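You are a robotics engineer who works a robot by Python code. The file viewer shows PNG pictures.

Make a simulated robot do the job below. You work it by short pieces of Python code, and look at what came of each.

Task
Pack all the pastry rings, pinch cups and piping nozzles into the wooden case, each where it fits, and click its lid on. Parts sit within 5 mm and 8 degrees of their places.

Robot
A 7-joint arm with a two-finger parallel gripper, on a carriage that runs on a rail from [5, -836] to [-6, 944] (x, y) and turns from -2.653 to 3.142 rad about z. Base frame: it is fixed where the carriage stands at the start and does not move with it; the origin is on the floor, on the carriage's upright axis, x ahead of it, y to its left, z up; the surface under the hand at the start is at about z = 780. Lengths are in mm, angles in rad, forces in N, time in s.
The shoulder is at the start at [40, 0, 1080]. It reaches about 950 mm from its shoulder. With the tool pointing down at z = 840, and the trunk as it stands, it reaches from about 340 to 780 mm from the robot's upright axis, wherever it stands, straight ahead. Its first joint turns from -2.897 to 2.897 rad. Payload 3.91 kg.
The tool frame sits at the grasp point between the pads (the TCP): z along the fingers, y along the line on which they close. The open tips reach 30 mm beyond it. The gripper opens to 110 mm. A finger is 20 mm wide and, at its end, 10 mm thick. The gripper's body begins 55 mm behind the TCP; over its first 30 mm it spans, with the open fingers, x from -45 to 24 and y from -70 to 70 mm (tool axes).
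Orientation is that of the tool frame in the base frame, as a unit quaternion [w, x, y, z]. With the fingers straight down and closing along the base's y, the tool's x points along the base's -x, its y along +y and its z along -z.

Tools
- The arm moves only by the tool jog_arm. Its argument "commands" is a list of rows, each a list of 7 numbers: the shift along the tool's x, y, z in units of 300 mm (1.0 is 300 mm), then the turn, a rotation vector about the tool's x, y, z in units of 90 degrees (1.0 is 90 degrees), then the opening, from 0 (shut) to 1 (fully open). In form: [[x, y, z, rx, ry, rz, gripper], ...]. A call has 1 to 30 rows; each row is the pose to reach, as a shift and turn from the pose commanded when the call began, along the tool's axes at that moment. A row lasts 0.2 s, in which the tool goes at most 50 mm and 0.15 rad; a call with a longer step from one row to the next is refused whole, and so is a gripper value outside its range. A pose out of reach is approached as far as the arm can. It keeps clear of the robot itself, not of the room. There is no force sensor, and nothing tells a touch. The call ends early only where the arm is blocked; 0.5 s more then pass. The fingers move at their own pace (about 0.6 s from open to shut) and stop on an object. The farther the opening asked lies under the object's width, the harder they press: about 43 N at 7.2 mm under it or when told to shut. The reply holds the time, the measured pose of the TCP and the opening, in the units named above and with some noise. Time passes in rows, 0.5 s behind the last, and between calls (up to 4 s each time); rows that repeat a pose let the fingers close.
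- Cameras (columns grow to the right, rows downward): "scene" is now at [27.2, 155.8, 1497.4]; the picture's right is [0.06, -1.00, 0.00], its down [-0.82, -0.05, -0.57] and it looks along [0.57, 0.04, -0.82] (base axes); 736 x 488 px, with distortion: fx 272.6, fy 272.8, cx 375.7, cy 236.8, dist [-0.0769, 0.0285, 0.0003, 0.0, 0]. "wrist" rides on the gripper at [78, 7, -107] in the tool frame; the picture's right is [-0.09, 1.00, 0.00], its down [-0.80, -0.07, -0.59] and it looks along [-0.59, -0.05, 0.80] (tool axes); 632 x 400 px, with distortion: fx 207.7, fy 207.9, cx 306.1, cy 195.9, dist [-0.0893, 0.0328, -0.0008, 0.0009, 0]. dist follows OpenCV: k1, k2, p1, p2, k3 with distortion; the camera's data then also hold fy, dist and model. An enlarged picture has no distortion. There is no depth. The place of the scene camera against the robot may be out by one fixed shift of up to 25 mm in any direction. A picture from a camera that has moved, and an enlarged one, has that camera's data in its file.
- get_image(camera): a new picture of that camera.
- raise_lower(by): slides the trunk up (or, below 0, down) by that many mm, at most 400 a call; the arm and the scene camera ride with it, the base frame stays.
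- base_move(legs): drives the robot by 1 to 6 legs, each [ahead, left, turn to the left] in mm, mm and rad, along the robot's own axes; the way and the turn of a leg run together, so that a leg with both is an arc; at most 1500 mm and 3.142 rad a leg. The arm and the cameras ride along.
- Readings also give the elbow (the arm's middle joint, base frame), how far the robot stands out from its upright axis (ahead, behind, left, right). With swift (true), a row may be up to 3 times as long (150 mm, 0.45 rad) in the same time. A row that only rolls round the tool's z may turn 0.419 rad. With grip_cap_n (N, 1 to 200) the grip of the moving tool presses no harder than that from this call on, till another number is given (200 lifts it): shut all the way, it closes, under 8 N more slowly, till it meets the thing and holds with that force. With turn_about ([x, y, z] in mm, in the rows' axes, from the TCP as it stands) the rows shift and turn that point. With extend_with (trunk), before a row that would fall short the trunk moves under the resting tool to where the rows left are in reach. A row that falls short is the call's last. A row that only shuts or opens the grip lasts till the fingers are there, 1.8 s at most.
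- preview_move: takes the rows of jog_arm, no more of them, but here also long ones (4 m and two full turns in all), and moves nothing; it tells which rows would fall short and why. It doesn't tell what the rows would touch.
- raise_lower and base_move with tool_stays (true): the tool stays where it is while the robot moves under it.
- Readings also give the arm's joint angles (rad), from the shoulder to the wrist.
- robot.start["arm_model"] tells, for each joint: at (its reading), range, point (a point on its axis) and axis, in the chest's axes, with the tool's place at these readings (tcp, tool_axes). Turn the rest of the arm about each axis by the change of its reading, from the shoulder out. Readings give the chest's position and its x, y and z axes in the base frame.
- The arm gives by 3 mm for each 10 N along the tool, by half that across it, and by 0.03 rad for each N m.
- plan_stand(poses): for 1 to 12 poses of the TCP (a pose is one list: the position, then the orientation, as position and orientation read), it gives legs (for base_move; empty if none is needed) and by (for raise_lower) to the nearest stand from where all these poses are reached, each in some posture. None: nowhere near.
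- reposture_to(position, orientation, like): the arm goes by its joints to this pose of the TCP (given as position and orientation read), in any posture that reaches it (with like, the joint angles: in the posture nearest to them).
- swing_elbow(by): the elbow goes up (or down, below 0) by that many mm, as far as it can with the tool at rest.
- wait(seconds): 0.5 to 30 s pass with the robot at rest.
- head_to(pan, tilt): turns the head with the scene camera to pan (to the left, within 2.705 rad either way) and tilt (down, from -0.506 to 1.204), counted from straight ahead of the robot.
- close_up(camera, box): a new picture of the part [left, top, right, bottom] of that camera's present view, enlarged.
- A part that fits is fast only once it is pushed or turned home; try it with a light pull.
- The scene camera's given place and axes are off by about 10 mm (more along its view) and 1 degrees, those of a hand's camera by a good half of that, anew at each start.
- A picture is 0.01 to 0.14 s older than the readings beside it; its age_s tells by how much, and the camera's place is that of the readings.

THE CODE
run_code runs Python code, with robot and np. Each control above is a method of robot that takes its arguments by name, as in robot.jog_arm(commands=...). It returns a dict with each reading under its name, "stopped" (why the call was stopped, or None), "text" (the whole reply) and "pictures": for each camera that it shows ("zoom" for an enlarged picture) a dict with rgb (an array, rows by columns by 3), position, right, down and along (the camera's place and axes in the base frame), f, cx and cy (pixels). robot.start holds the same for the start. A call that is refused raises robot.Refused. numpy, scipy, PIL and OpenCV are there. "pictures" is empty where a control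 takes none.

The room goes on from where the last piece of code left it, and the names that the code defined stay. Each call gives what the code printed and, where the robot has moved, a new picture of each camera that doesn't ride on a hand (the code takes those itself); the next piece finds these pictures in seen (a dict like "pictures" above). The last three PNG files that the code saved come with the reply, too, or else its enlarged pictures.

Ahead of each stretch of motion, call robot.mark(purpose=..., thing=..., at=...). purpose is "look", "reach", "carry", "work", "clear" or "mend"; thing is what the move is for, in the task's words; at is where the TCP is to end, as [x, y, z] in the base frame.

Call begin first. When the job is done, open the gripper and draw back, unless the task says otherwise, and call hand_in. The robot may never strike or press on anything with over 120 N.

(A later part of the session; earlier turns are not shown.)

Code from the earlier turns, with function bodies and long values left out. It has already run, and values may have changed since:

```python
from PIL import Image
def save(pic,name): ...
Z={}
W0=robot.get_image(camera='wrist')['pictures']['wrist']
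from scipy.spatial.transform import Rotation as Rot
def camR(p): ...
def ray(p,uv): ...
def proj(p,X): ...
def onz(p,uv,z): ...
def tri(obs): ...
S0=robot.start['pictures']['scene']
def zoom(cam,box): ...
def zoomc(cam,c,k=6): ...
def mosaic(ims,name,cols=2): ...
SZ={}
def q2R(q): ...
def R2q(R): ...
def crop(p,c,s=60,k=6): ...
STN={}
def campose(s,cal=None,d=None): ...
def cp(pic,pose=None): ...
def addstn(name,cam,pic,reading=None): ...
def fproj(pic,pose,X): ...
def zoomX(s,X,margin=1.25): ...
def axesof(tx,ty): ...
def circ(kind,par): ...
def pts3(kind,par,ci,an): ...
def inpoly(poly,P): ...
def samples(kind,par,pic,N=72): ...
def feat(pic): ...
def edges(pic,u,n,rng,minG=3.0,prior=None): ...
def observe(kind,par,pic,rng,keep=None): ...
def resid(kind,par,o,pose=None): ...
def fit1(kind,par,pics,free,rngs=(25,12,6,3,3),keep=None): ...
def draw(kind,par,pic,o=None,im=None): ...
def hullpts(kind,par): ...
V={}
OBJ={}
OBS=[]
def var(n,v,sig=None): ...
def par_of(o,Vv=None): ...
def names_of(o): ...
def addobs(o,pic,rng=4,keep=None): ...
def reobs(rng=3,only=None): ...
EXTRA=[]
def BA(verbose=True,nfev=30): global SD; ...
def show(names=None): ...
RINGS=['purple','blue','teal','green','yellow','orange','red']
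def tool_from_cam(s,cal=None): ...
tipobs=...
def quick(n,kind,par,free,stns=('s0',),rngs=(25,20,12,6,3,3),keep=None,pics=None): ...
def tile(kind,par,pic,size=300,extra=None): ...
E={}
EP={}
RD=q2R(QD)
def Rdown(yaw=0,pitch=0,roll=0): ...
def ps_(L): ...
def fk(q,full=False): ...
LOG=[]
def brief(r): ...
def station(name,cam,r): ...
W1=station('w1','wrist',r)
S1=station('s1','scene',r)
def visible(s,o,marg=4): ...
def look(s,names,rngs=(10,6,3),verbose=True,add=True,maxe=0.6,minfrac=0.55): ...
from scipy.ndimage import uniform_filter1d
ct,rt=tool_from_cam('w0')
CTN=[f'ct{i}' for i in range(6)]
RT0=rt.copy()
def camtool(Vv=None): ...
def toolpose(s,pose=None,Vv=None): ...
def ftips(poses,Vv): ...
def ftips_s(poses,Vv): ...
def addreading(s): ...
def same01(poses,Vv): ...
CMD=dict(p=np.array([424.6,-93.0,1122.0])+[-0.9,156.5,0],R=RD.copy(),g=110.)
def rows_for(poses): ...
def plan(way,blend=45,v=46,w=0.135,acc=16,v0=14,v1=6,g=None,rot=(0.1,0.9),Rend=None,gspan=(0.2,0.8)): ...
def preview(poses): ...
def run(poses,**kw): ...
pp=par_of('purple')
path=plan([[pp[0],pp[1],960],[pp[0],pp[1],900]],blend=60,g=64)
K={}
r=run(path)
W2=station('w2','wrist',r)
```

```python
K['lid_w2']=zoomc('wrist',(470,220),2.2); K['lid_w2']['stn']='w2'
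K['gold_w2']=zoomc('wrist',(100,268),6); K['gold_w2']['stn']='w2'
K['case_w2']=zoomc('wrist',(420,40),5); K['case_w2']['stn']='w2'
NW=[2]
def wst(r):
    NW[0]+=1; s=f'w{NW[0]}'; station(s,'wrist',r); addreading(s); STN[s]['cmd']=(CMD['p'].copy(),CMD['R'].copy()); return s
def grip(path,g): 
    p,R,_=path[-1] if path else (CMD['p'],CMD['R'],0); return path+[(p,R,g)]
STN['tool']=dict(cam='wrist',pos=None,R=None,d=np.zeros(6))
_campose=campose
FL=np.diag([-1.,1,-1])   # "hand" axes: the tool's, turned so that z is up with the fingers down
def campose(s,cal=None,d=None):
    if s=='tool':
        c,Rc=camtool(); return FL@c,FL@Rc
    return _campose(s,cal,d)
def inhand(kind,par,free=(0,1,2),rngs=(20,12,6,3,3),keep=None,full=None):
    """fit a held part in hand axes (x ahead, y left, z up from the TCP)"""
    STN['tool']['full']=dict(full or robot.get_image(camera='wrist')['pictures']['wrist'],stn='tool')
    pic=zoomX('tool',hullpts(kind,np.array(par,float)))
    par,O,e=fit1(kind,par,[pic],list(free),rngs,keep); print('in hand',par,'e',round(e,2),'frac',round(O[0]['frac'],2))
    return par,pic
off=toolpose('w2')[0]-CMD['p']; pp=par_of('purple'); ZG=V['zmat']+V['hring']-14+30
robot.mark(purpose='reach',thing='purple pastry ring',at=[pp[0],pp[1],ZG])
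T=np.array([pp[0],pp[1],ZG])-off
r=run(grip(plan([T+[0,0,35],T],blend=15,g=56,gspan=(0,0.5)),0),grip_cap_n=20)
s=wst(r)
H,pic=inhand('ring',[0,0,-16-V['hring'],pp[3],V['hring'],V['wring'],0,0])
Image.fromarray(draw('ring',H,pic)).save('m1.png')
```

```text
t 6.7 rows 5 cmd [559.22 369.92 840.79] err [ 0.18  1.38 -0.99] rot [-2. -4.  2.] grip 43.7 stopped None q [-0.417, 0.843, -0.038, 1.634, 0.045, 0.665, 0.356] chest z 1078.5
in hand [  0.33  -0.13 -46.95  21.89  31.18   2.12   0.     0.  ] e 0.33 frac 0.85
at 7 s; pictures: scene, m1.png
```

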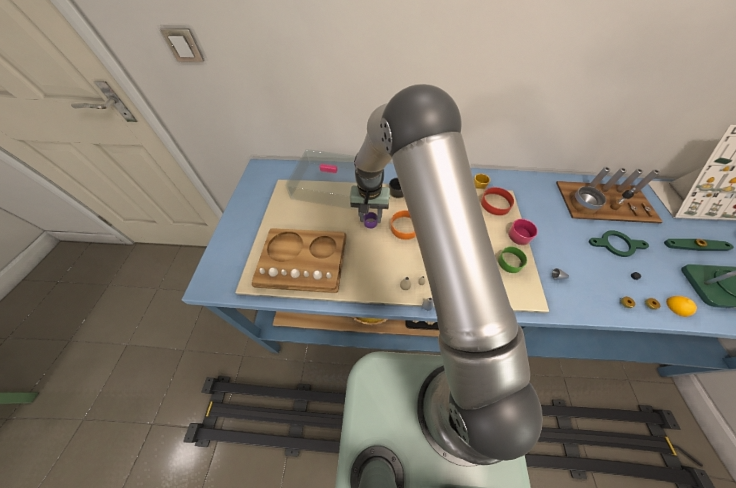

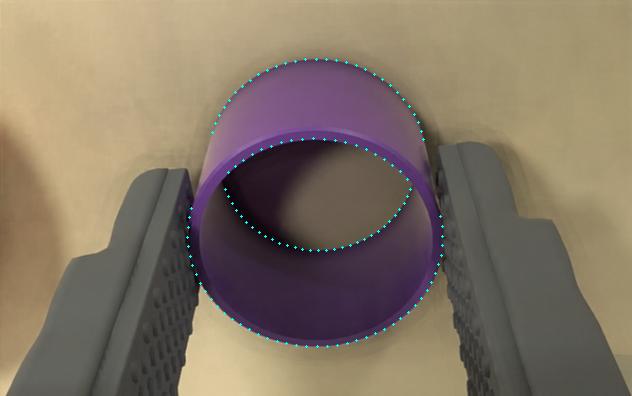

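```python
o=look(s,['orange','yellow','red'],rngs=(12,6,3),maxe=1.0)
w=par_of('W1'); zf=V['zcase']-V['dwell']
robot.mark(purpose='carry',thing='purple pastry ring',at=[w[0],w[1],zf-H[2]])
c=CMD['p']; T=np.array([w[0]-H[0],w[1]-H[1],V['zcase']+10-H[2]])-off
r=run(plan([[c[0],c[1],905],[T[0],T[1],905],T],blend=[40,28],v0=8))
s=wst(r)
Image.fromarray(STN[s]['full']['rgb']).resize((1264,800),Image.LANCZOS).save('w.png')
o=look(s,['W1','W2'],rngs=(16,10,6,3),maxe=1.0,minfrac=0.4)
BA(); reobs(3); BA(); show(['W1','W2','blue']); print(V['zmat'],V['zcase'],[round(V[k],2) for k in CTN],toolpose(s)[0]-CMD['p'])
H,pic=inhand('ring',H,rngs=(8,4,3))
mosaic([draw('well',par_of('W1'),o['W1'][1]),draw('well',par_of('W2'),o['W2'][1])],'m1.png')
```

```text
w3 orange shift [0.79 0.64] e 0.21 frac 0.96 
t 9.9 rows 11 cmd [437.11 619.85 871.67] err [ 0.79 -0.25 -0.47] rot [-2. -4.  2.] grip 43.7 stopped None q [-0.887, 0.887, -0.04, 1.424, 0.038, 0.829, 0.834] chest z 1078.5
w4 W1 shift [0.66 0.07] e 0.55 frac 0.6 
w4 W2 shift [ 0.66 -0.02] e 0.66 frac 0.72 
it 2 wrist [ 3.19  2.94  1.2  -3.22 -5.79  2.69] [0.49 0.5  0.64 0.98 0.85 0.94]
scene [ -3.36   7.47 -11.98   0.63  -4.64  -6.83] [0.71 0.7  0.74 0.74 0.68 0.74]
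it 1 wrist [ 3.19  2.93  1.2  -3.29 -5.74  2.65] [0.49 0.5  0.64 0.98 0.85 0.94]
scene [ -3.35   7.5  -11.98   0.68  -4.65  -6.86] [0.71 0.7  0.74 0.74 0.68 0.74]
W1 [437.68 620.86 814.39  54.46  11.45   0.     0.     0.  ] [('s0', 0.16, 94), ('s1', 0.19, 91), ('w4', 0.36, 74)]
W2 [443.48 505.01 814.39  40.51  11.57   0.     0.     0.  ] [('s0', 0.11, 96), ('s1', 0.15, 95), ('w1', 0.16, 93), ('w4', 0.27, 89)]
blue [421.46  29.3  793.25  26.94  31.22   2.1    0.     0.  ] [('s0', 0.2, 111), ('w0', 0.21, 113), ('s1', 0.18, 112), ('w1', 0.19, 109)]
793.2465454649819 814.393622051671 [72.95, 9.02, -106.74, -0.46, 0.53, 0.5] [ 0.2  -0.39 -0.72]
in hand [  0.12  -0.08 -46.32  21.89  31.18   2.12   0.     0.  ] e 0.41 frac 0.89
at 10 s; pictures: scene, w.png, m1.png
```

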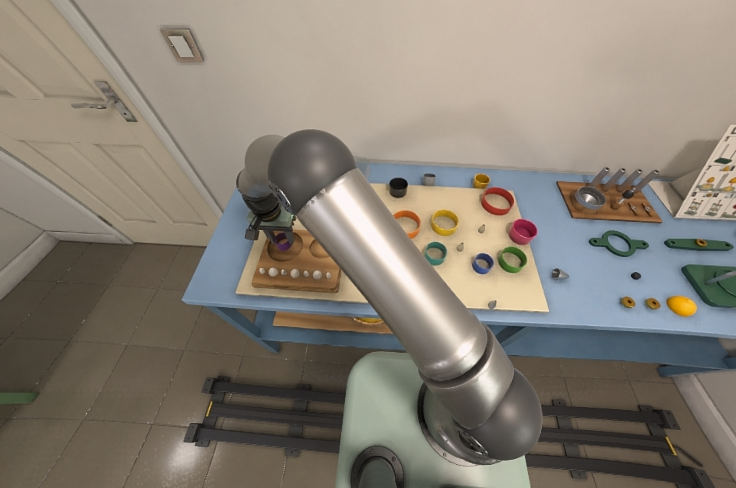

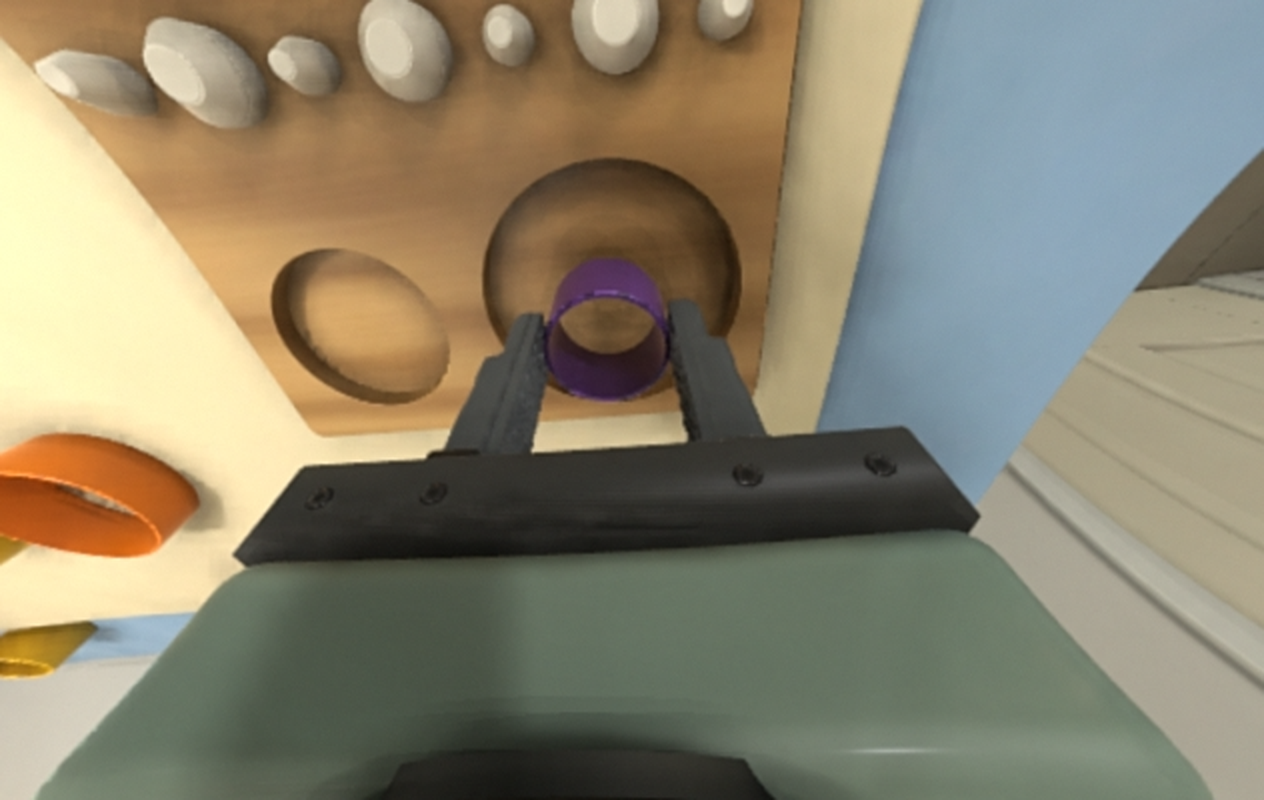

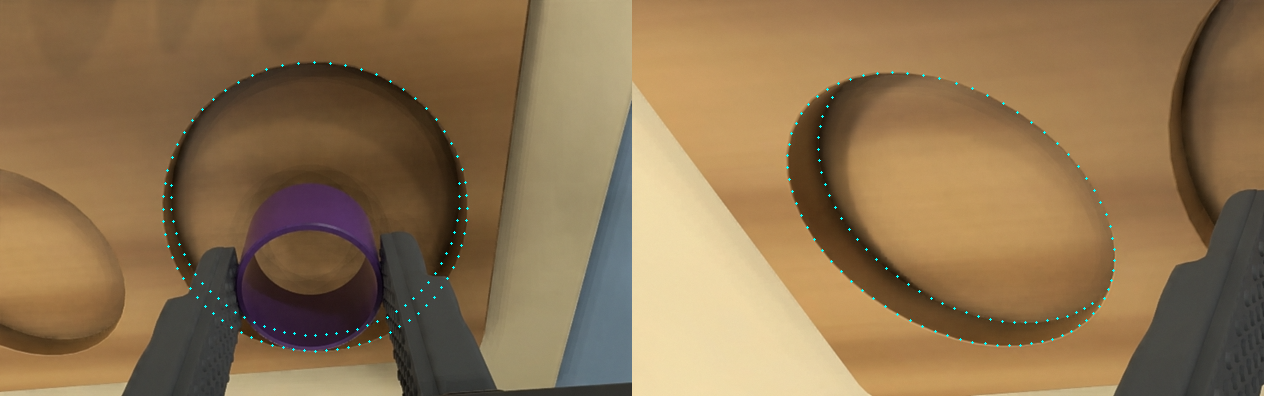

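```python
K['pegs_w4a']=zoomc('wrist',(90,40),3.6); K['pegs_w4b']=zoomc('wrist',(290,30),3.0)
K['pegs_w4a']['stn']=K['pegs_w4b']['stn']=s
def setdown(thing,s,H,target,press=0.3,Rend=None,v=12):
    """from the hover at station s: bring the held part's foot (H, hand axes) to target"""
    P,R=toolpose(s); foot=P+R@FL@np.array(H[:3]); d=np.array(target)-foot; d[2]-=press
    print('correction',d); T=CMD['p']+d
    robot.mark(purpose='carry',thing=thing,at=list(map(float,T)))
    return run(plan([[T[0],T[1],CMD['p'][2]-min(6,-d[2]/3)],T],blend=3,v=v,v0=6,v1=3,Rend=Rend))
def letgo(thing,g):
    robot.mark(purpose='clear',thing=thing,at=list(map(float,CMD['p'])))
    return run(grip([],g))
w=par_of('W1'); zf=V['zcase']-V['dwell']
r=setdown('purple pastry ring',s,H,[w[0],w[1],zf])
PLACE=CMD['p'].copy()
r=letgo('purple pastry ring',55)
s=wst(r)
OBJ['purple2']=dict(kind='ring',par=[var('purple2.x',w[0]),var('purple2.y',w[1]),var('zfloor',zf),'purple.R','hring','wring',0,0])
o=look(s,['W1','W2','purple2'],rngs=(10,6,3),maxe=1.0,minfrac=0.4); BA(False); show(['W1','purple2'])
def reach_ring(n,off,close=True,zc=900):
    pp=par_of(n); ZG=V['zmat']+V['hring']-14+30; T=np.array([pp[0],pp[1],ZG])-off; c=CMD['p']
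    robot.mark(purpose='reach',thing=n+' pastry ring',at=[pp[0],pp[1],ZG])
    if not close: T=T+[0,0,24]
    path=plan([[c[0],c[1],zc],[T[0],T[1],zc],T],blend=[28,32 if close else 22],v0=10,g=min(110,2*pp[3]+14),gspan=(0.15,0.6))
    return run(grip(path,0) if close else path)
r=reach_ring('blue',np.array([0.3,0,-0.3])); s=wst(r)
pp=par_of('blue'); H,pic=inhand('ring',[0,0,-47,pp[3],V['hring'],V['wring'],0,0])
look(s,['green','teal','yellow','orange','red'],rngs=(12,6,3),maxe=1.0); BA(False); print('off',toolpose(s)[0]-CMD['p'])
mosaic([draw('ring',H,pic),STN[s]['full']],'m1.png')
```

```text
correction [  0.08   1.51 -21.99]
t 10.9 rows 3 cmd [437.19 621.36 849.68] err [-0.29  0.44  0.62] rot [-2. -4.  2.] grip 43.7 stopped None q [-0.887, 0.925, -0.038, 1.415, 0.04, 0.799, 0.834] chest z 1078.5
t 11.5 rows 1 cmd [437.19 621.36 849.68] err [ 0.21 -0.96  1.12] rot [ 0. -4.  2.] grip 54.7 stopped None q [-0.887, 0.927, -0.038, 1.417, 0.04, 0.796, 0.834] chest z 1078.5
w5 W1 shift [-0.06 -1.54] e 0.91 frac 0.61 
w5 W2 shift [ 0.29 -1.74] e 1.29 frac 0.58 REJECTED
w5 purple2 shift [ 0.28 -1.08] e 0.72 frac 0.78 
W1 [437.63 620.46 814.95  54.43  11.38   0.     0.     0.  ] [('s0', 0.15, 94), ('s1', 0.23, 91), ('w4', 0.35, 74), ('w5', 0.39, 71)]
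purple2 [437.72 620.79 803.79  21.89  31.21   2.1    0.     0.  ] [('w5', 0.29, 97)]
t 16.9 rows 20 cmd [421.18  29.37 841.18] err [ 0.62 -0.57 -0.78] rot [0. 0. 4.] grip 53.8 stopped None q [0.297, 0.602, -0.03, 2.196, 0.044, 0.344, -0.367] chest z 1078.5
in hand [ -0.41  -0.07 -47.33  26.92  31.21   2.1    0.     0.  ] e 0.23 frac 0.9
w6 green shift [-0.48 -0.74] e 0.47 frac 0.73 
w6 teal shift [-0.64  0.55] e 0.61 frac 0.84 
off [ 0.7  -0.38 -0.26]
at 17 s; pictures: scene, m1.png
```

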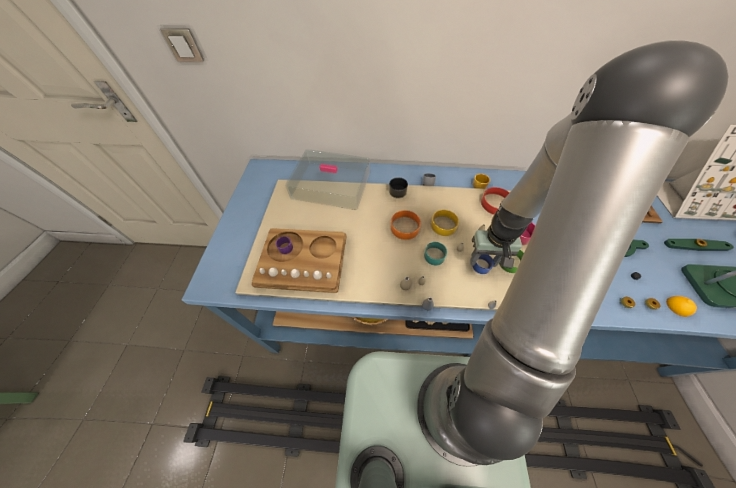

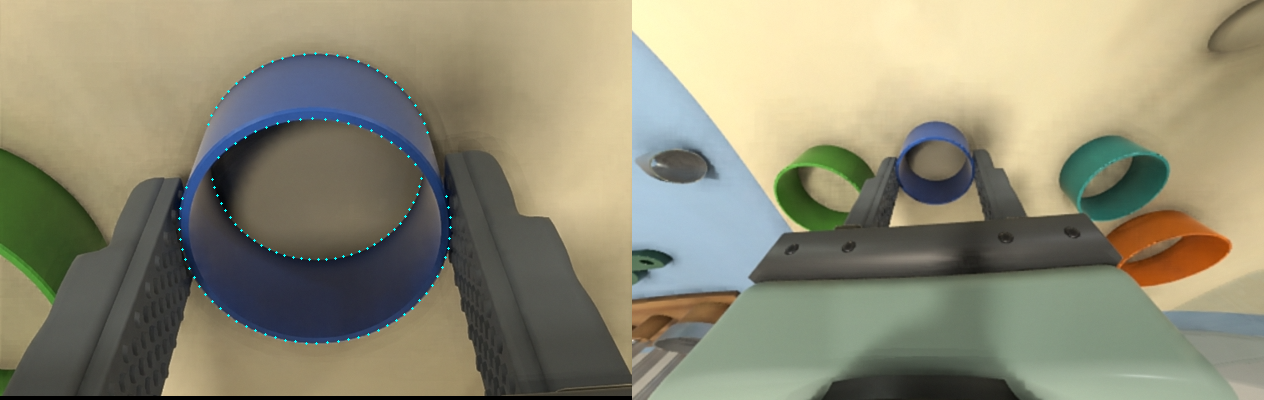

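```python
K['ly_w6']=zoomc('wrist',(50,165),6); K['ly_w6']['stn']=s
OFFW=np.array([0.3,-0.6,0.0])
def ringtarget():
    w=par_of('W1'); return np.array([w[0],w[1],V['zfloor']])
def carry_ring(n,H,hover=True):
    tg=ringtarget(); T=tg-np.array(H[:3])-OFFW; c=CMD['p']
    robot.mark(purpose='carry',thing=n+' pastry ring',at=list(map(float,T)))
    if hover:
        return run(plan([[c[0],c[1],918],[T[0],T[1],918],T+[0,0,V['hring']+6]],blend=[45,24],v0=8))
    path=plan([[c[0],c[1],922],[T[0],T[1],922],T+[0,0,V['hring']-2]],blend=[45,22],v0=8,v1=12)
    path+=[(T+[0,0,z],RD,0) for z in(18,8,2,-0.2)]
    return run(path)
r=carry_ring('blue',H); s=wst(r)
o=look(s,['W1','W2'],rngs=(10,6,3),maxe=1.3,minfrac=0.4); BA(False); print('off',toolpose(s)[0]-CMD['p'],STN[s]['d']); show(['W1','W2'])
H,pic=inhand('ring',H,rngs=(8,4,3))
K['pegs_'+s]=zoomc('wrist',(205,50),1.7); K['pegs_'+s]['stn']=s
im=draw('ring',par_of('purple2'),o['W1'][1]); im=draw('well',par_of('W1'),o['W1'][1],im=im)
mosaic([draw('ring',H,pic),im],'m1.png')
```

```text
t 20.9 rows 18 cmd [437.78 621.13 888.26] err [-0.38  0.77  0.64] rot [0. 0. 4.] grip 53.8 stopped None q [-0.867, 0.864, -0.009, 1.412, 0.009, 0.869, 0.852] chest z 1078.7
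w7 W1 shift [-0.16  0.53] e 0.63 frac 0.36 REJECTED
w7 W2 shift [ 0.96 -0.09] e 0.53 frac 0.55 
off [-0.05  0.41  1.81] [-0.28 -0.33 -0.66  0.55  0.08 -0.4 ]
W1 [437.67 620.6  814.67  54.44  11.38   0.     0.     0.  ] [('s0', 0.16, 94), ('s1', 0.24, 91), ('w4', 0.35, 74), ('w5', 0.37, 71)]
W2 [443.43 504.85 814.67  40.49  11.57   0.     0.     0.  ] [('s0', 0.11, 96), ('s1', 0.15, 95), ('w1', 0.19, 93), ('w4', 0.25, 89), ('w7', 0.42, 59)]
in hand [ -0.39  -0.05 -47.31  26.92  31.21   2.1    0.     0.  ] e 0.26 frac 0.9
at 21 s; pictures: scene, m1.png
```

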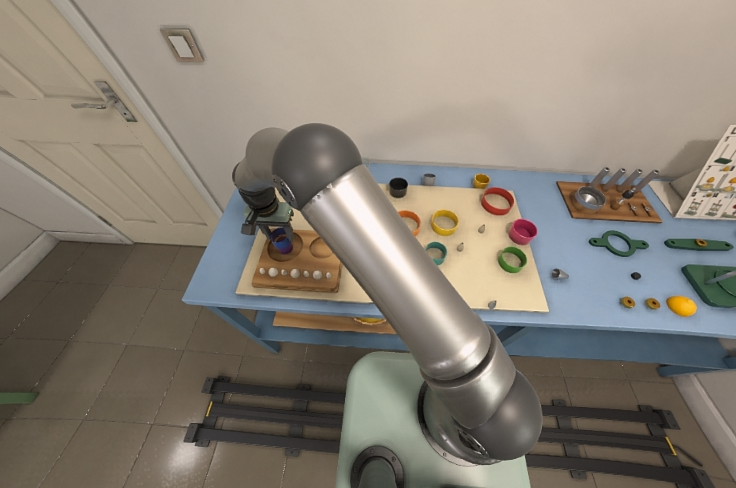

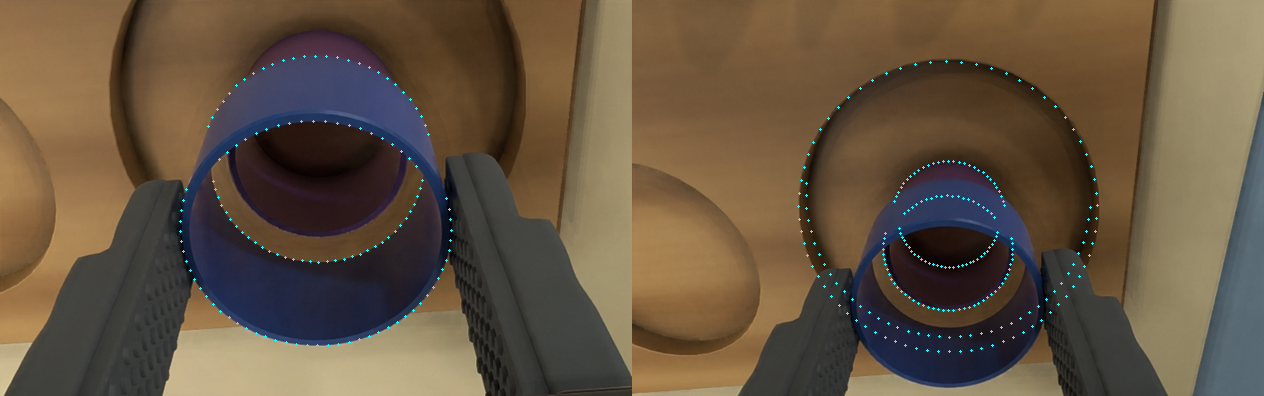

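```python
addobs('W1',o['W1'][1],3); addobs('purple2',o['W1'][1],2); BA(False); print('off',toolpose(s)[0]-CMD['p'])
r=setdown('blue pastry ring',s,H,ringtarget(),press=0.1,v=14)
def after_ring(n,r):
    s=wst(r); w=par_of('W1')
    OBJ[n+'2']=dict(kind='ring',par=[var(n+'2.x',w[0]),var(n+'2.y',w[1]),'zfloor',n+'.R','hring','wring',0,0])
    o=look(s,['W1','W2',n+'2'],rngs=(10,6,3),maxe=1.6,minfrac=0.3,verbose=False); BA(False)
    print('placed',n,'from well centre',par_of(n+'2')[:2]-par_of('W1')[:2],'zfloor',round(V['zfloor'],2),'off',toolpose(s)[0]-CMD['p'])
    return s,o
r=letgo('blue pastry ring',65); s,o=after_ring('blue',r); im1=draw('ring',par_of('blue2'),o['blue2'][1])
def after_pick(n,r,others):
    s=wst(r); pp=par_of(n); H,pic=inhand('ring',[0,0,-47,pp[3],V['hring'],V['wring'],0,0])
    look(s,others,rngs=(12,6,3),maxe=1.0,verbose=False); BA(False); print('off',toolpose(s)[0]-CMD['p'])
    return s,H,pic
r=reach_ring('teal',np.array([0.5,-0.2,-0.3])); s,H,pic=after_pick('teal',r,['green','yellow','orange','red'])
mosaic([im1,draw('ring',H,pic)],'m1.png')
```

```text
off [0.19 0.27 1.58]
correction [  0.06  -0.63 -39.14]
t 21.9 rows 4 cmd [437.84 620.5  849.12] err [ 2.06 -0.7   1.18] rot [0. 0. 4.] grip 53.8 stopped None q [-0.864, 0.927, -0.009, 1.412, 0.009, 0.805, 0.85] chest z 1078.8
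t 22.5 rows 1 cmd [437.84 620.5  849.12] err [ 1.76 -2.6  -0.22] rot [0. 0. 4.] grip 64.8 stopped None q [-0.864, 0.929, -0.009, 1.414, 0.009, 0.803, 0.85] chest z 1078.7
placed blue from well centre [ 0.75 -1.49] zfloor 803.35 off [ 1.09 -1.38  0.  ]
t 27.3 rows 17 cmd [447.03 167.44 840.94] err [ 0.67 -1.04  0.66] rot [0. 4. 0.] grip 63.3 stopped None q [-0.031, 0.607, -0.007, 2.178, 0.01, 0.36, 0.017] chest z 1078.7
in hand [ -0.16  -0.09 -47.69  31.85  31.27   2.08   0.     0.  ] e 0.28 frac 0.87
off [ 0.23 -0.38  1.1 ]
at 27 s; pictures: scene, m1.png
```

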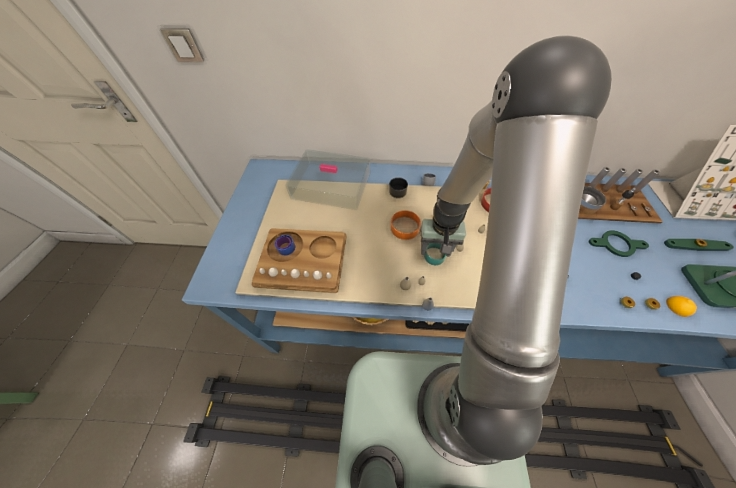

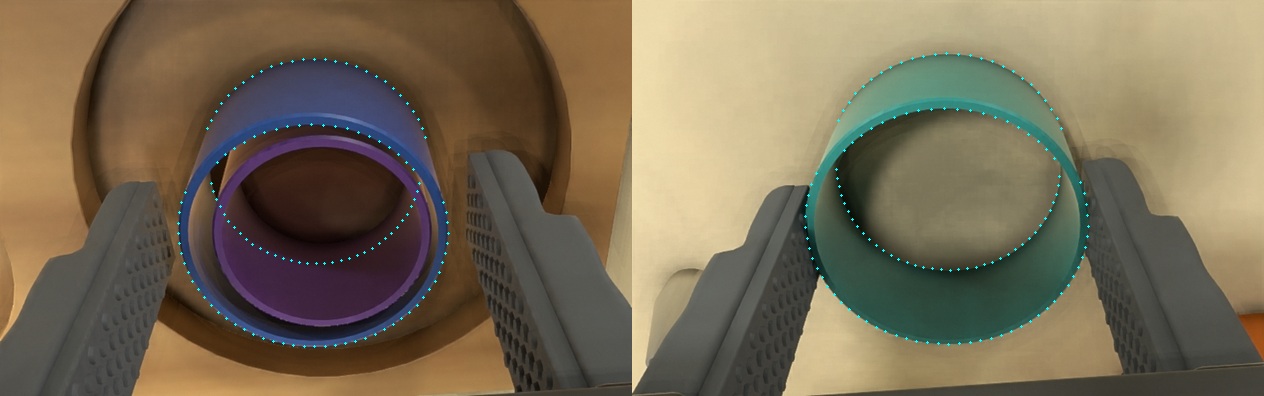

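```python
OFFW=np.array([0.7,-0.9,0.3]); LAST=['blue2']
def ringtarget():
    w=par_of('W1'); q=par_of(LAST[0]); return np.r_[0.6*w[:2]+0.4*q[:2],V['zfloor']]
def place_ring(n,H):
    r=carry_ring(n,H); s=wst(r)
    o=look(s,['W1','W2'],rngs=(10,6,3),maxe=1.5,minfrac=0.25,verbose=False); BA(False)
    H2,pic=inhand('ring',H,rngs=(8,4,3)); P,R=toolpose(s); foot=P+R@FL@np.array(H2[:3])
    print('hover off',P-CMD['p'],'foot from last ring',foot[:2]-par_of(LAST[0])[:2],'from well',foot[:2]-par_of('W1')[:2])
    if np.linalg.norm(foot[:2]-par_of(LAST[0])[:2])>2.2 or np.abs(H2[:3]-H[:3]).max()>1.2:
        mosaic([draw('ring',H2,pic),STN[s]['full']],'m1.png'); raise RuntimeError('check line-up')
    tg=ringtarget(); off=0.5*OFFW+0.5*(P-CMD['p']); off[2]=OFFW[2]; T=tg-H2[:3]-off; T[2]-=0.3
    robot.mark(purpose='carry',thing=n+' pastry ring',at=list(map(float,T)))
    r=run(plan([[T[0],T[1],CMD['p'][2]-5],T],blend=3,v=14,v0=6,v1=3))
    r=letgo(n+' pastry ring',min(110,2*H[3]+11)); s,o=after_ring(n,r); LAST[0]=n+'2'
    return draw('ring',par_of(n+'2'),o[n+'2'][1])
im1=place_ring('teal',H)
r=reach_ring('green',np.array([0.5,-0.3,0.])); s,H,pic=after_pick('green',r,['yellow','orange','red'])
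K['ly_'+s]=zoomc('wrist',proj(cp(STN[s]['full']),[390,-220,795])[0],5); K['ly_'+s]['stn']=s
mosaic([im1,draw('ring',H,pic),K['ly_'+s]],'m1.png')
```

```text
t 30.7 rows 15 cmd [437.52 620.84 887.97] err [ 0.68 -1.14 -1.07] rot [0. 4. 0.] grip 63.3 stopped None q [-0.848, 0.864, 0.017, 1.414, -0.014, 0.864, 0.871] chest z 1078.7
in hand [ -0.2   -0.08 -47.62  31.85  31.27   2.08   0.     0.  ] e 0.3 frac 0.87
hover off [ 0.8  -0.9  -0.75] foot from last ring [-0.49  0.88] from well [ 0.25 -0.62]
t 31.9 rows 4 cmd [437.5  620.86 850.26] err [ 1.2  -0.56  0.04] rot [0. 2. 0.] grip 63.3 stopped None q [-0.848, 0.925, 0.016, 1.412, -0.014, 0.805, 0.869] chest z 1078.8
t 32.5 rows 1 cmd [437.5  620.86 850.26] err [ 0.9  -0.16 -0.46] rot [0. 4. 0.] grip 74.6 stopped None q [-0.848, 0.927, 0.016, 1.412, -0.014, 0.805, 0.869] chest z 1078.7
placed teal from well centre [ 0.98 -0.65] zfloor 803.29 off [ 1.37 -0.89 -0.61]
t 38.5 rows 22 cmd [440.29 -62.42 840.52] err [ 0.61 -0.88  0.48] rot [2. 4. 2.] grip 73.8 stopped None q [0.508, 0.677, 0.007, 2.011, -0.01, 0.457, -0.494] chest z 1078.7
in hand [ -1.04  -0.11 -47.38  36.85  31.29   2.08   0.     0.  ] e 0.28 frac 0.91
off [ 0.89 -0.34  0.04]
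at 39 s; pictures: scene, m1.png
```

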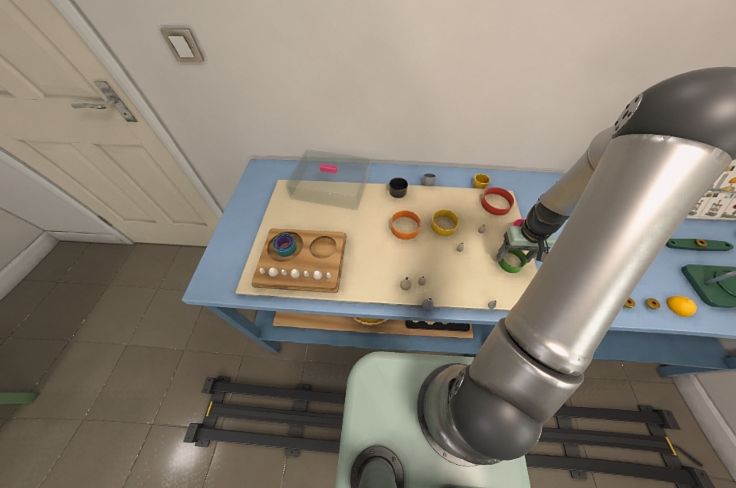

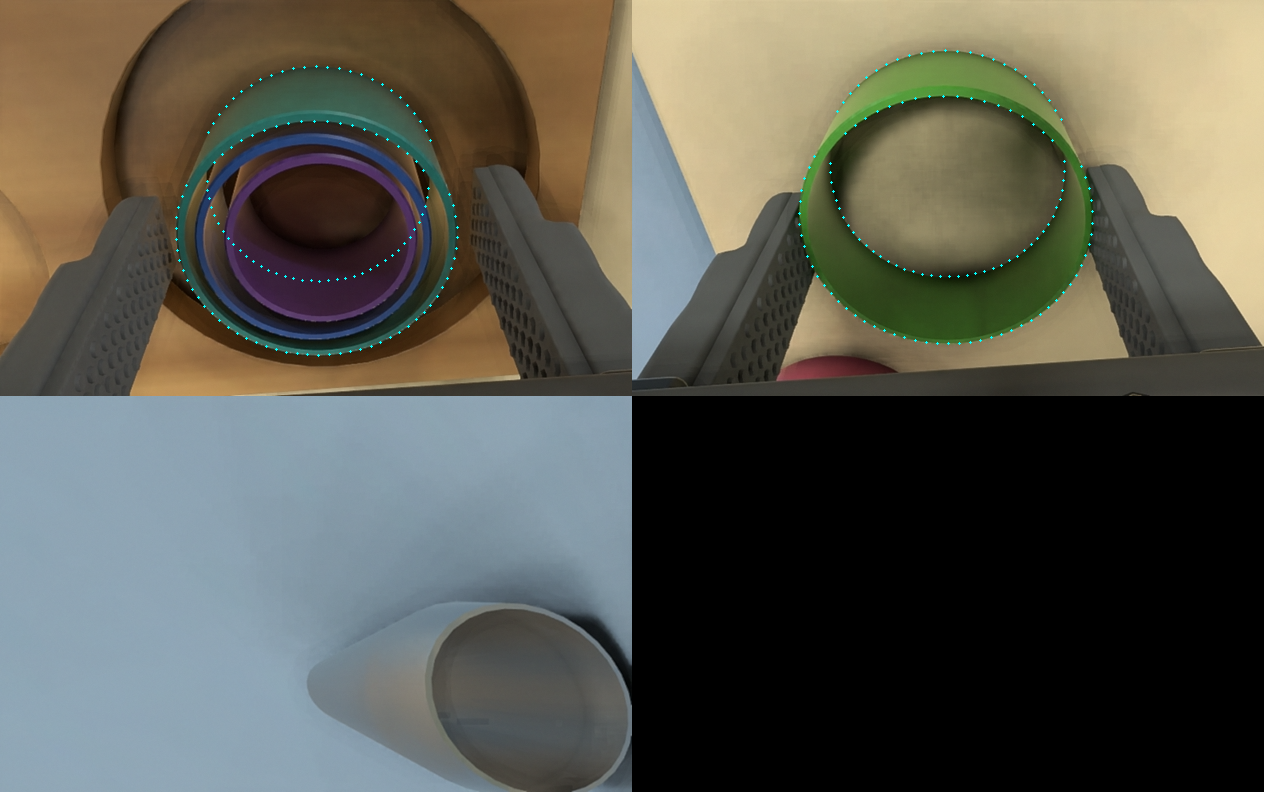

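```python
K['lyb_'+s]=zoomc('wrist',proj(cp(STN[s]['full']),[396,-200,795])[0],5); K['lyb_'+s]['stn']=s
OFFW=np.array([1.2,-0.9,0.0])
im1=place_ring('green',H)
r=reach_ring('yellow',np.array([0.6,-0.3,0.])); s,H,pic=after_pick('yellow',r,['orange','red'])
mosaic([im1,draw('ring',H,pic)],'m1.png')
```

```text
t 43.0 rows 20 cmd [437.99 621.31 887.99] err [ 1.61 -0.81  0.71] rot [4. 2. 2.] grip 73.8 stopped None q [-0.824, 0.864, 0.056, 1.412, -0.051, 0.866, 0.89] chest z 1078.7
in hand [ -1.06  -0.14 -47.31  36.85  31.29   2.08   0.     0.  ] e 0.29 frac 0.88
hover off [ 0.95 -0.6   0.97] foot from last ring [-0.97  0.79] from well [0.01 0.12]
t 44.1 rows 4 cmd [438.17 621.23 850.31] err [0.13 0.27 0.39] rot [4. 4. 2.] grip 73.8 stopped None q [-0.824, 0.927, 0.052, 1.414, -0.052, 0.803, 0.89] chest z 1078.7
t 44.7 rows 1 cmd [438.17 621.23 850.31] err [0.13 0.27 0.39] rot [2. 4. 2.] grip 84.7 stopped None q [-0.824, 0.927, 0.052, 1.414, -0.052, 0.805, 0.89] chest z 1078.7
placed green from well centre [ 0.26 -0.86] zfloor 803.32 off [ 0.9  -1.31  0.44]
t 49.7 rows 18 cmd [566.13 131.18 840.49] err [ 1.47 -0.18  0.11] rot [2. 0. 2.] grip 83.6 stopped None q [0.08, 0.787, 0.04, 1.758, -0.051, 0.599, -0.014] chest z 1078.7
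in hand [ -1.24  -0.1  -46.92  41.84  31.3    2.08   0.     0.  ] e 0.26 frac 0.83
off [ 1.59 -0.43 -0.16]
at 50 s; pictures: scene, m1.png
```

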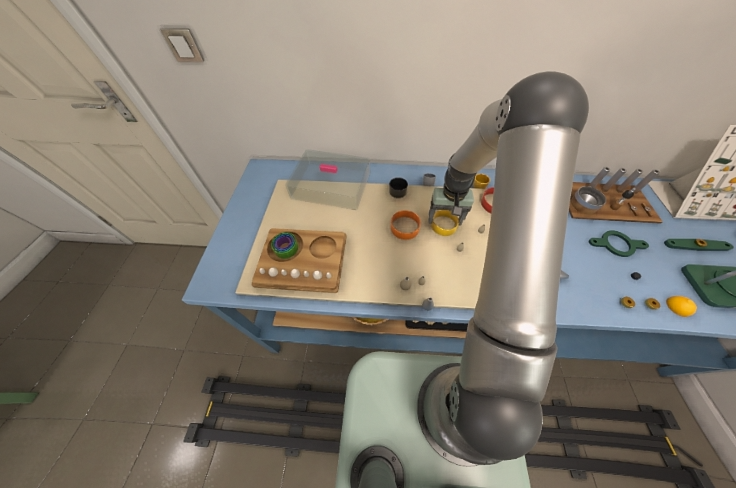

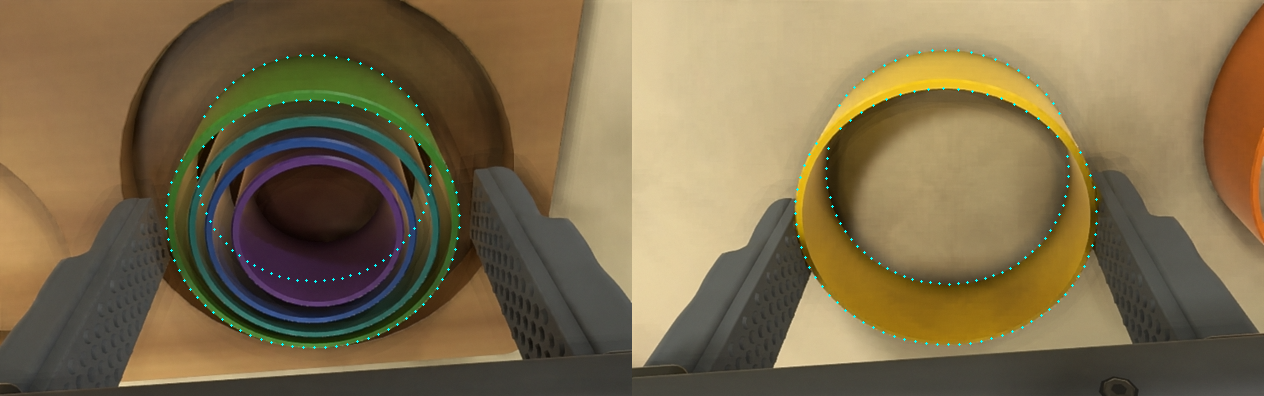

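```python
OFFW=np.array([1.1,-1.1,0.1])
im1=place_ring('yellow',H)
r=reach_ring('orange',np.array([1.2,-0.4,0.])); s,H,pic=after_pick('orange',r,['red'])
mosaic([im1,draw('ring',H,pic)],'m1.png')
```

```text
t 53.4 rows 16 cmd [437.96 621.63 887.45] err [-1.06 -1.53  0.55] rot [2. 0. 2.] grip 83.6 stopped None q [-0.826, 0.864, 0.054, 1.417, -0.054, 0.862, 0.892] chest z 1078.7
in hand [ -1.25  -0.12 -46.89  41.84  31.3    2.08   0.     0.  ] e 0.37 frac 0.89
hover off [ 0.02 -1.45  0.  ] foot from last ring [-1.24  0.15] from well [-0.99 -0.72]
t 54.4 rows 4 cmd [438.43 621.83 849.85] err [ 0.97 -1.83  1.15] rot [2. 0. 2.] grip 83.6 stopped None q [-0.826, 0.93, 0.051, 1.408, -0.056, 0.806, 0.89] chest z 1078.7
t 55.0 rows 1 cmd [438.43 621.83 849.85] err [ 0.97 -1.73  1.05] rot [2. 0. 2.] grip 94.8 stopped None q [-0.826, 0.929, 0.051, 1.408, -0.056, 0.805, 0.89] chest z 1078.7
placed yellow from well centre [ 0.86 -0.36] zfloor 803.43 off [ 1.25 -1.33  0.46]
t 59.4 rows 15 cmd [547.68 258.16 840.55] err [ 1.02  0.34 -0.85] rot [-2. -4. -4.] grip 93.8 stopped None q [-0.147, 0.766, 0.065, 1.803, -0.087, 0.572, 0.269] chest z 1080.5
in hand [  0.84  -0.11 -47.09  46.8   31.31   2.07   0.     0.  ] e 0.26 frac 0.85
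off [ 0.45 -0.25 -0.22]
at 59 s; pictures: scene, m1.png
```

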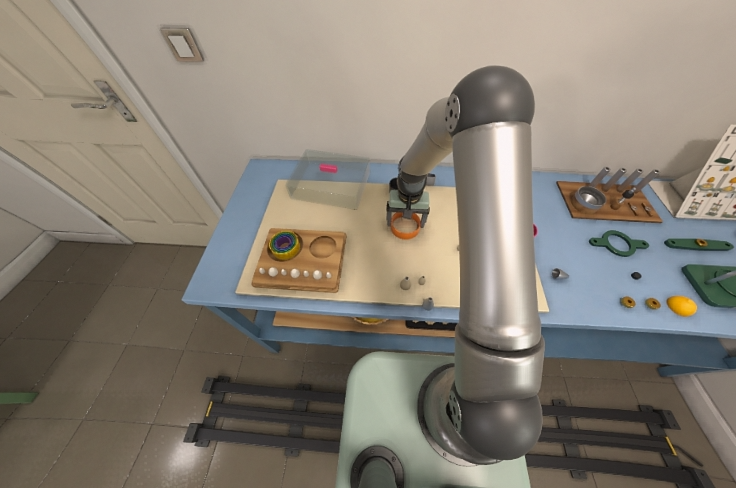

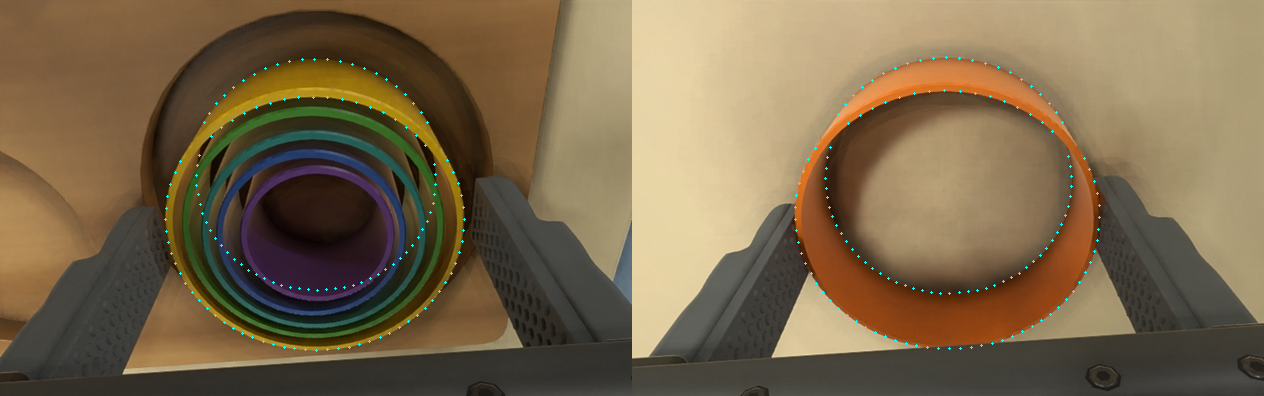

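```python
im1=place_ring('orange',H)
r=reach_ring('red',np.array([0.8,-0.3,0.]),close=False); s=wst(r)
o=look(s,['red'],rngs=(12,6,3),maxe=1.0); BA(False); P,R=toolpose(s); print('off',P-CMD['p'],'red from tcp',par_of('red')[:3]-P)
K['gold_'+s]=zoomc('wrist',proj(cp(STN[s]['full']),[778,-21,800])[0],5); K['gold_'+s]['stn']=s
mosaic([im1,draw('ring',par_of('red'),o['red'][1]),STN[s]['full']],'m1.png')
```

```text
t 62.6 rows 14 cmd [436.06 621.86 887.71] err [ 1.54 -0.66  0.29] rot [ 4. -2.  2.] grip 93.8 stopped None q [-0.812, 0.86, 0.079, 1.421, -0.077, 0.859, 0.909] chest z 1080.5
in hand [  0.83  -0.12 -47.03  46.8   31.31   2.07   0.     0.  ] e 0.32 frac 0.83
hover off [ 1.38 -1.2  -0.1 ] foot from last ring [-0.1  0.2] from well [ 0.74 -0.17]
t 63.9 rows 4 cmd [435.93 621.98 850.  ] err [0.47 0.32 1.8 ] rot [ 4. -2.  2.] grip 93.8 stopped None q [-0.815, 0.923, 0.073, 1.419, -0.08, 0.799, 0.911] chest z 1080.5
t 64.4 rows 1 cmd [435.93 621.98 850.  ] err [0.57 0.32 1.7 ] rot [ 4. -2.  2.] grip 105.0 stopped None q [-0.815, 0.923, 0.073, 1.417, -0.08, 0.799, 0.911] chest z 1080.5
placed orange from well centre [0.73 0.35] zfloor 803.45 off [ 1.51 -0.95  0.67]
t 69.1 rows 21 cmd [675.17 -61.   864.59] err [ 0.53 -0.8   0.71] rot [ 0.  0. -2.] grip 108.4 stopped None q [0.363, 1.059, 0.061, 1.084, -0.063, 1.0, -0.297] chest z 1080.5
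w21 red shift [-0.51  1.53] e 1.01 frac 0.85 REJECTED
off [0.45 0.17 0.55] red from tcp [  0.35  -0.52 -71.88]
at 69 s; pictures: scene, m1.png
```

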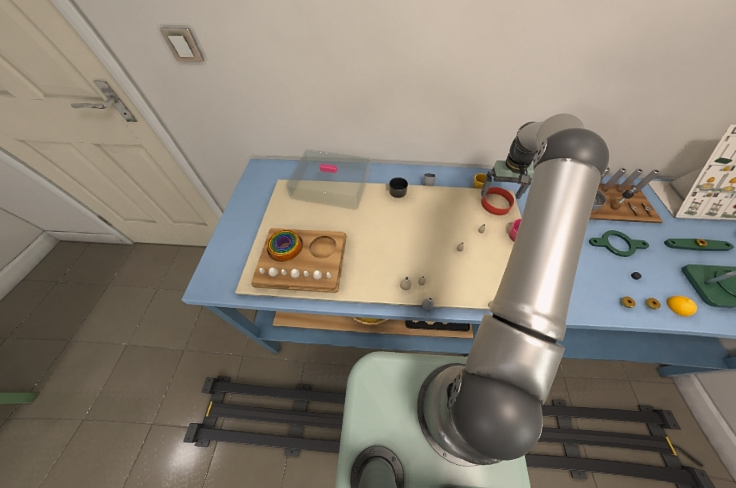

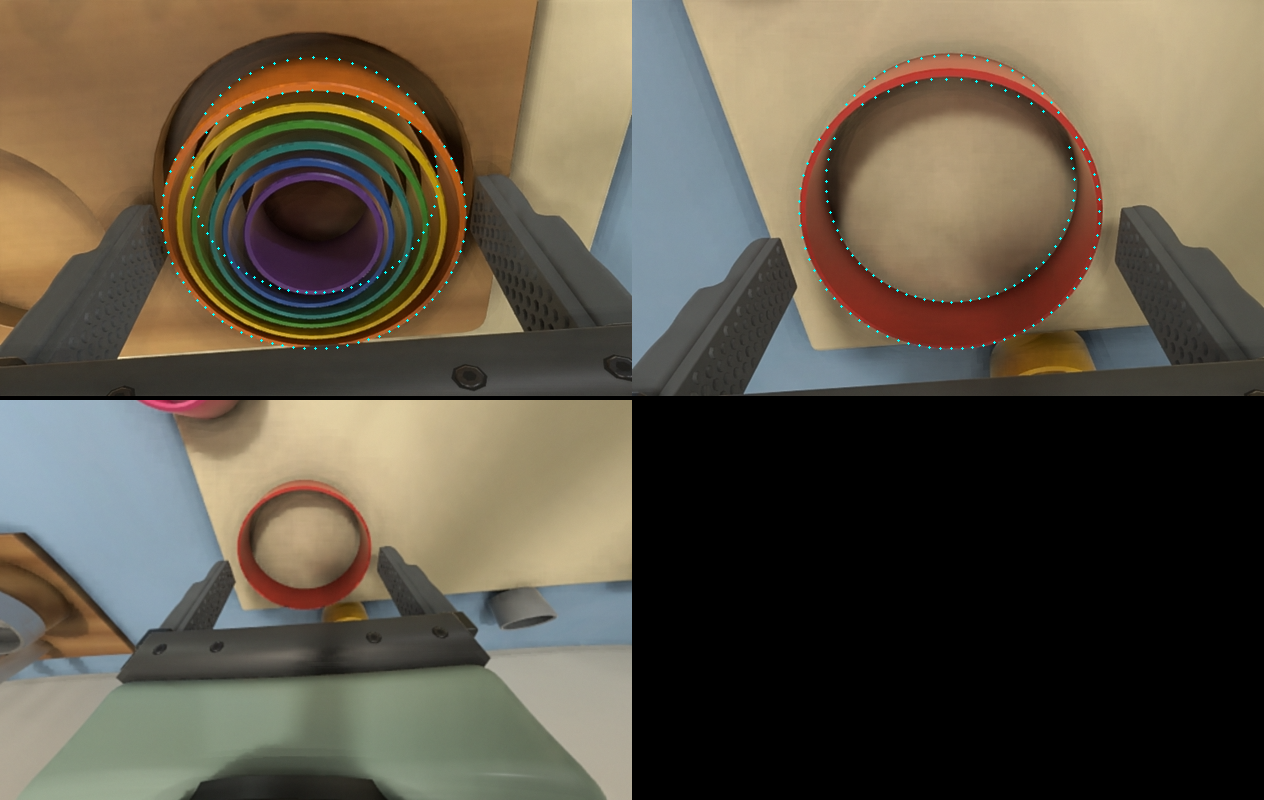

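```python
K['grey_'+s]=zoomc('wrist',(522,205),6); K['grey_'+s]['stn']=s
pp=par_of('red'); Hh,pic=inhand('ring',[0,0,-71.5,pp[3],V['hring'],V['wring'],0,0],rngs=(8,4,3))
ob=observe('ring',o['red'][0],o['red'][1],3); ob['o']='red'; ob['keep']=None; OBS.append(ob); BA(False); reobs(3,[s]); BA(False); P,R=toolpose(s); print(par_of('red')[:3]-P)
assert abs(Hh[1])<2.5
T=CMD['p']+[Hh[0],Hh[1],Hh[2]+47.3]
robot.mark(purpose='reach',thing='red pastry ring',at=list(map(float,T)))
r=run(grip(plan([[T[0],T[1],CMD['p'][2]-4],T],blend=2,v=12,v0=5,v1=4,g=110),0))
s,H,pic=after_pick('red',r,[])
K['grey_'+s]=zoomc('wrist',proj(cp(STN[s]['full']),[765,172,803])[0],6); K['grey_'+s]['stn']=s
mosaic([draw('ring',H,pic),K['grey_'+s],K['grey_w21'],K['gold_w2']],'m1.png')
```

```text
in hand [ -0.42   0.22 -71.12  51.82  31.35   2.06   0.     0.  ] e 0.18 frac 0.83
[ -0.29   0.22 -71.22]
t 70.5 rows 4 cmd [674.75 -60.78 840.77] err [ 1.25 -0.72  0.03] rot [ 0.  0. -2.] grip 103.8 stopped None q [0.361, 1.098, 0.059, 1.08, -0.065, 0.965, -0.297] chest z 1080.5
in hand [ -0.05  -0.13 -47.22  51.82  31.33   2.06   0.     0.  ] e 0.2 frac 0.79
off [ 1.22 -1.03  0.38]
at 71 s; pictures: scene, m1.png
```

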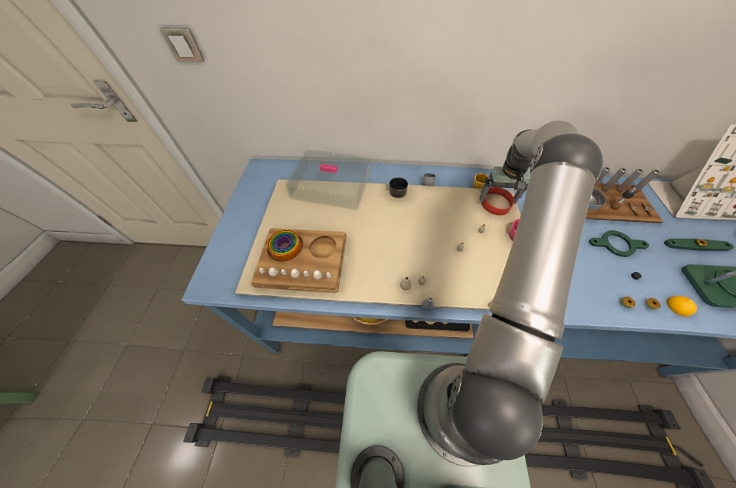

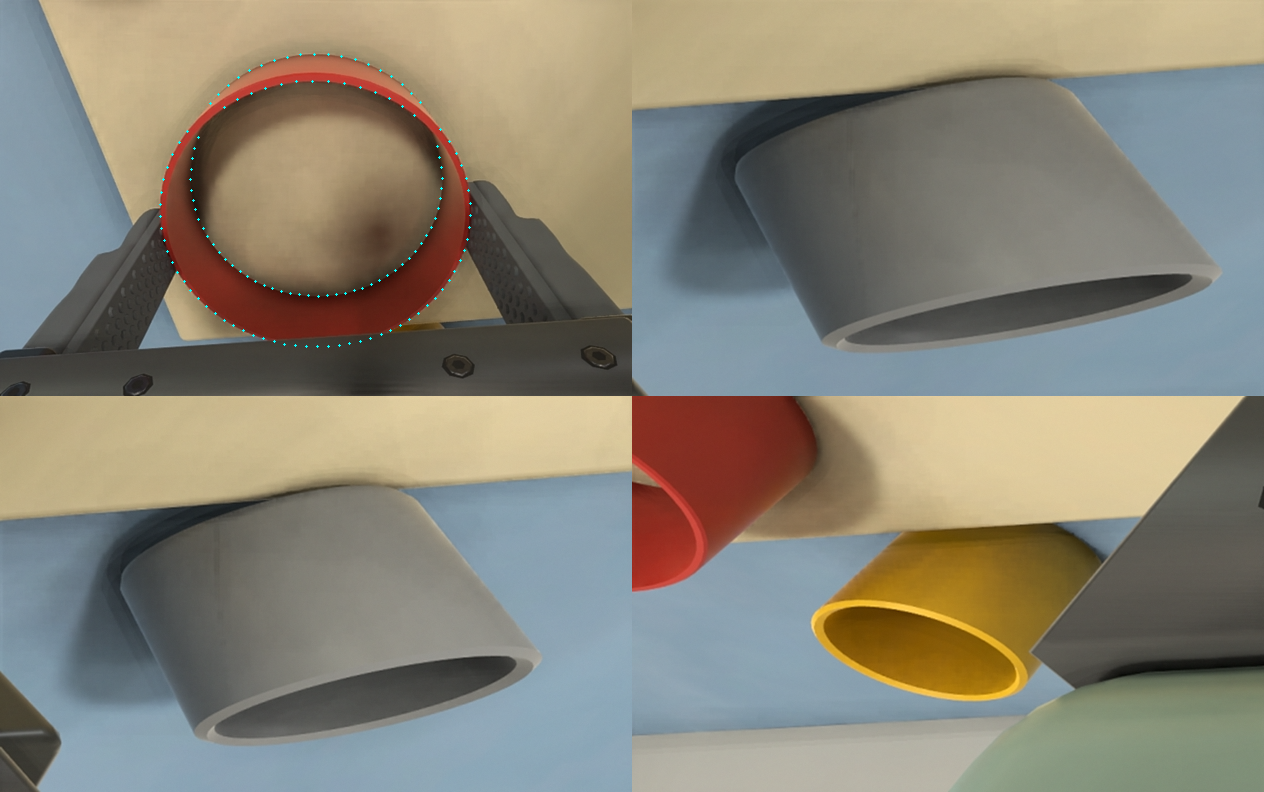

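```python
OFFW=np.array([1.4,-1.0,0.4])
im1=place_ring('red',H); s=f'w{NW[0]}'
mosaic([im1,STN[s]['full']],'m1.png')
```

```text
t 75.1 rows 21 cmd [436.53 622.13 887.68] err [ 1.57 -1.43  0.12] rot [ 0.  0. -2.] grip 103.8 stopped None q [-0.808, 0.862, 0.086, 1.415, -0.086, 0.867, 0.92] chest z 1080.2
in hand [ -0.11  -0.19 -47.17  51.82  31.33   2.06   0.     0.  ] e 0.29 frac 0.87
hover off [ 1.23 -1.04  1.01] foot from last ring [-0.65 -0.24] from well [0.07 0.13]
t 76.2 rows 4 cmd [436.69 622.17 849.97] err [ 1.51 -1.77  0.53] rot [ 2. -2. -2.] grip 103.8 stopped None q [-0.81, 0.925, 0.08, 1.415, -0.089, 0.805, 0.92] chest z 1080.2
t 76.7 rows 1 cmd [436.69 622.17 849.97] err [ 1.51 -1.77  0.53] rot [ 2. -2. -2.] grip 110.1 stopped None q [-0.81, 0.925, 0.079, 1.415, -0.089, 0.805, 0.92] chest z 1080.1
placed red from well centre [0.25 0.01] zfloor 803.48 off [ 1.29 -1.41  0.63]
at 77 s; pictures: scene, m1.png
```

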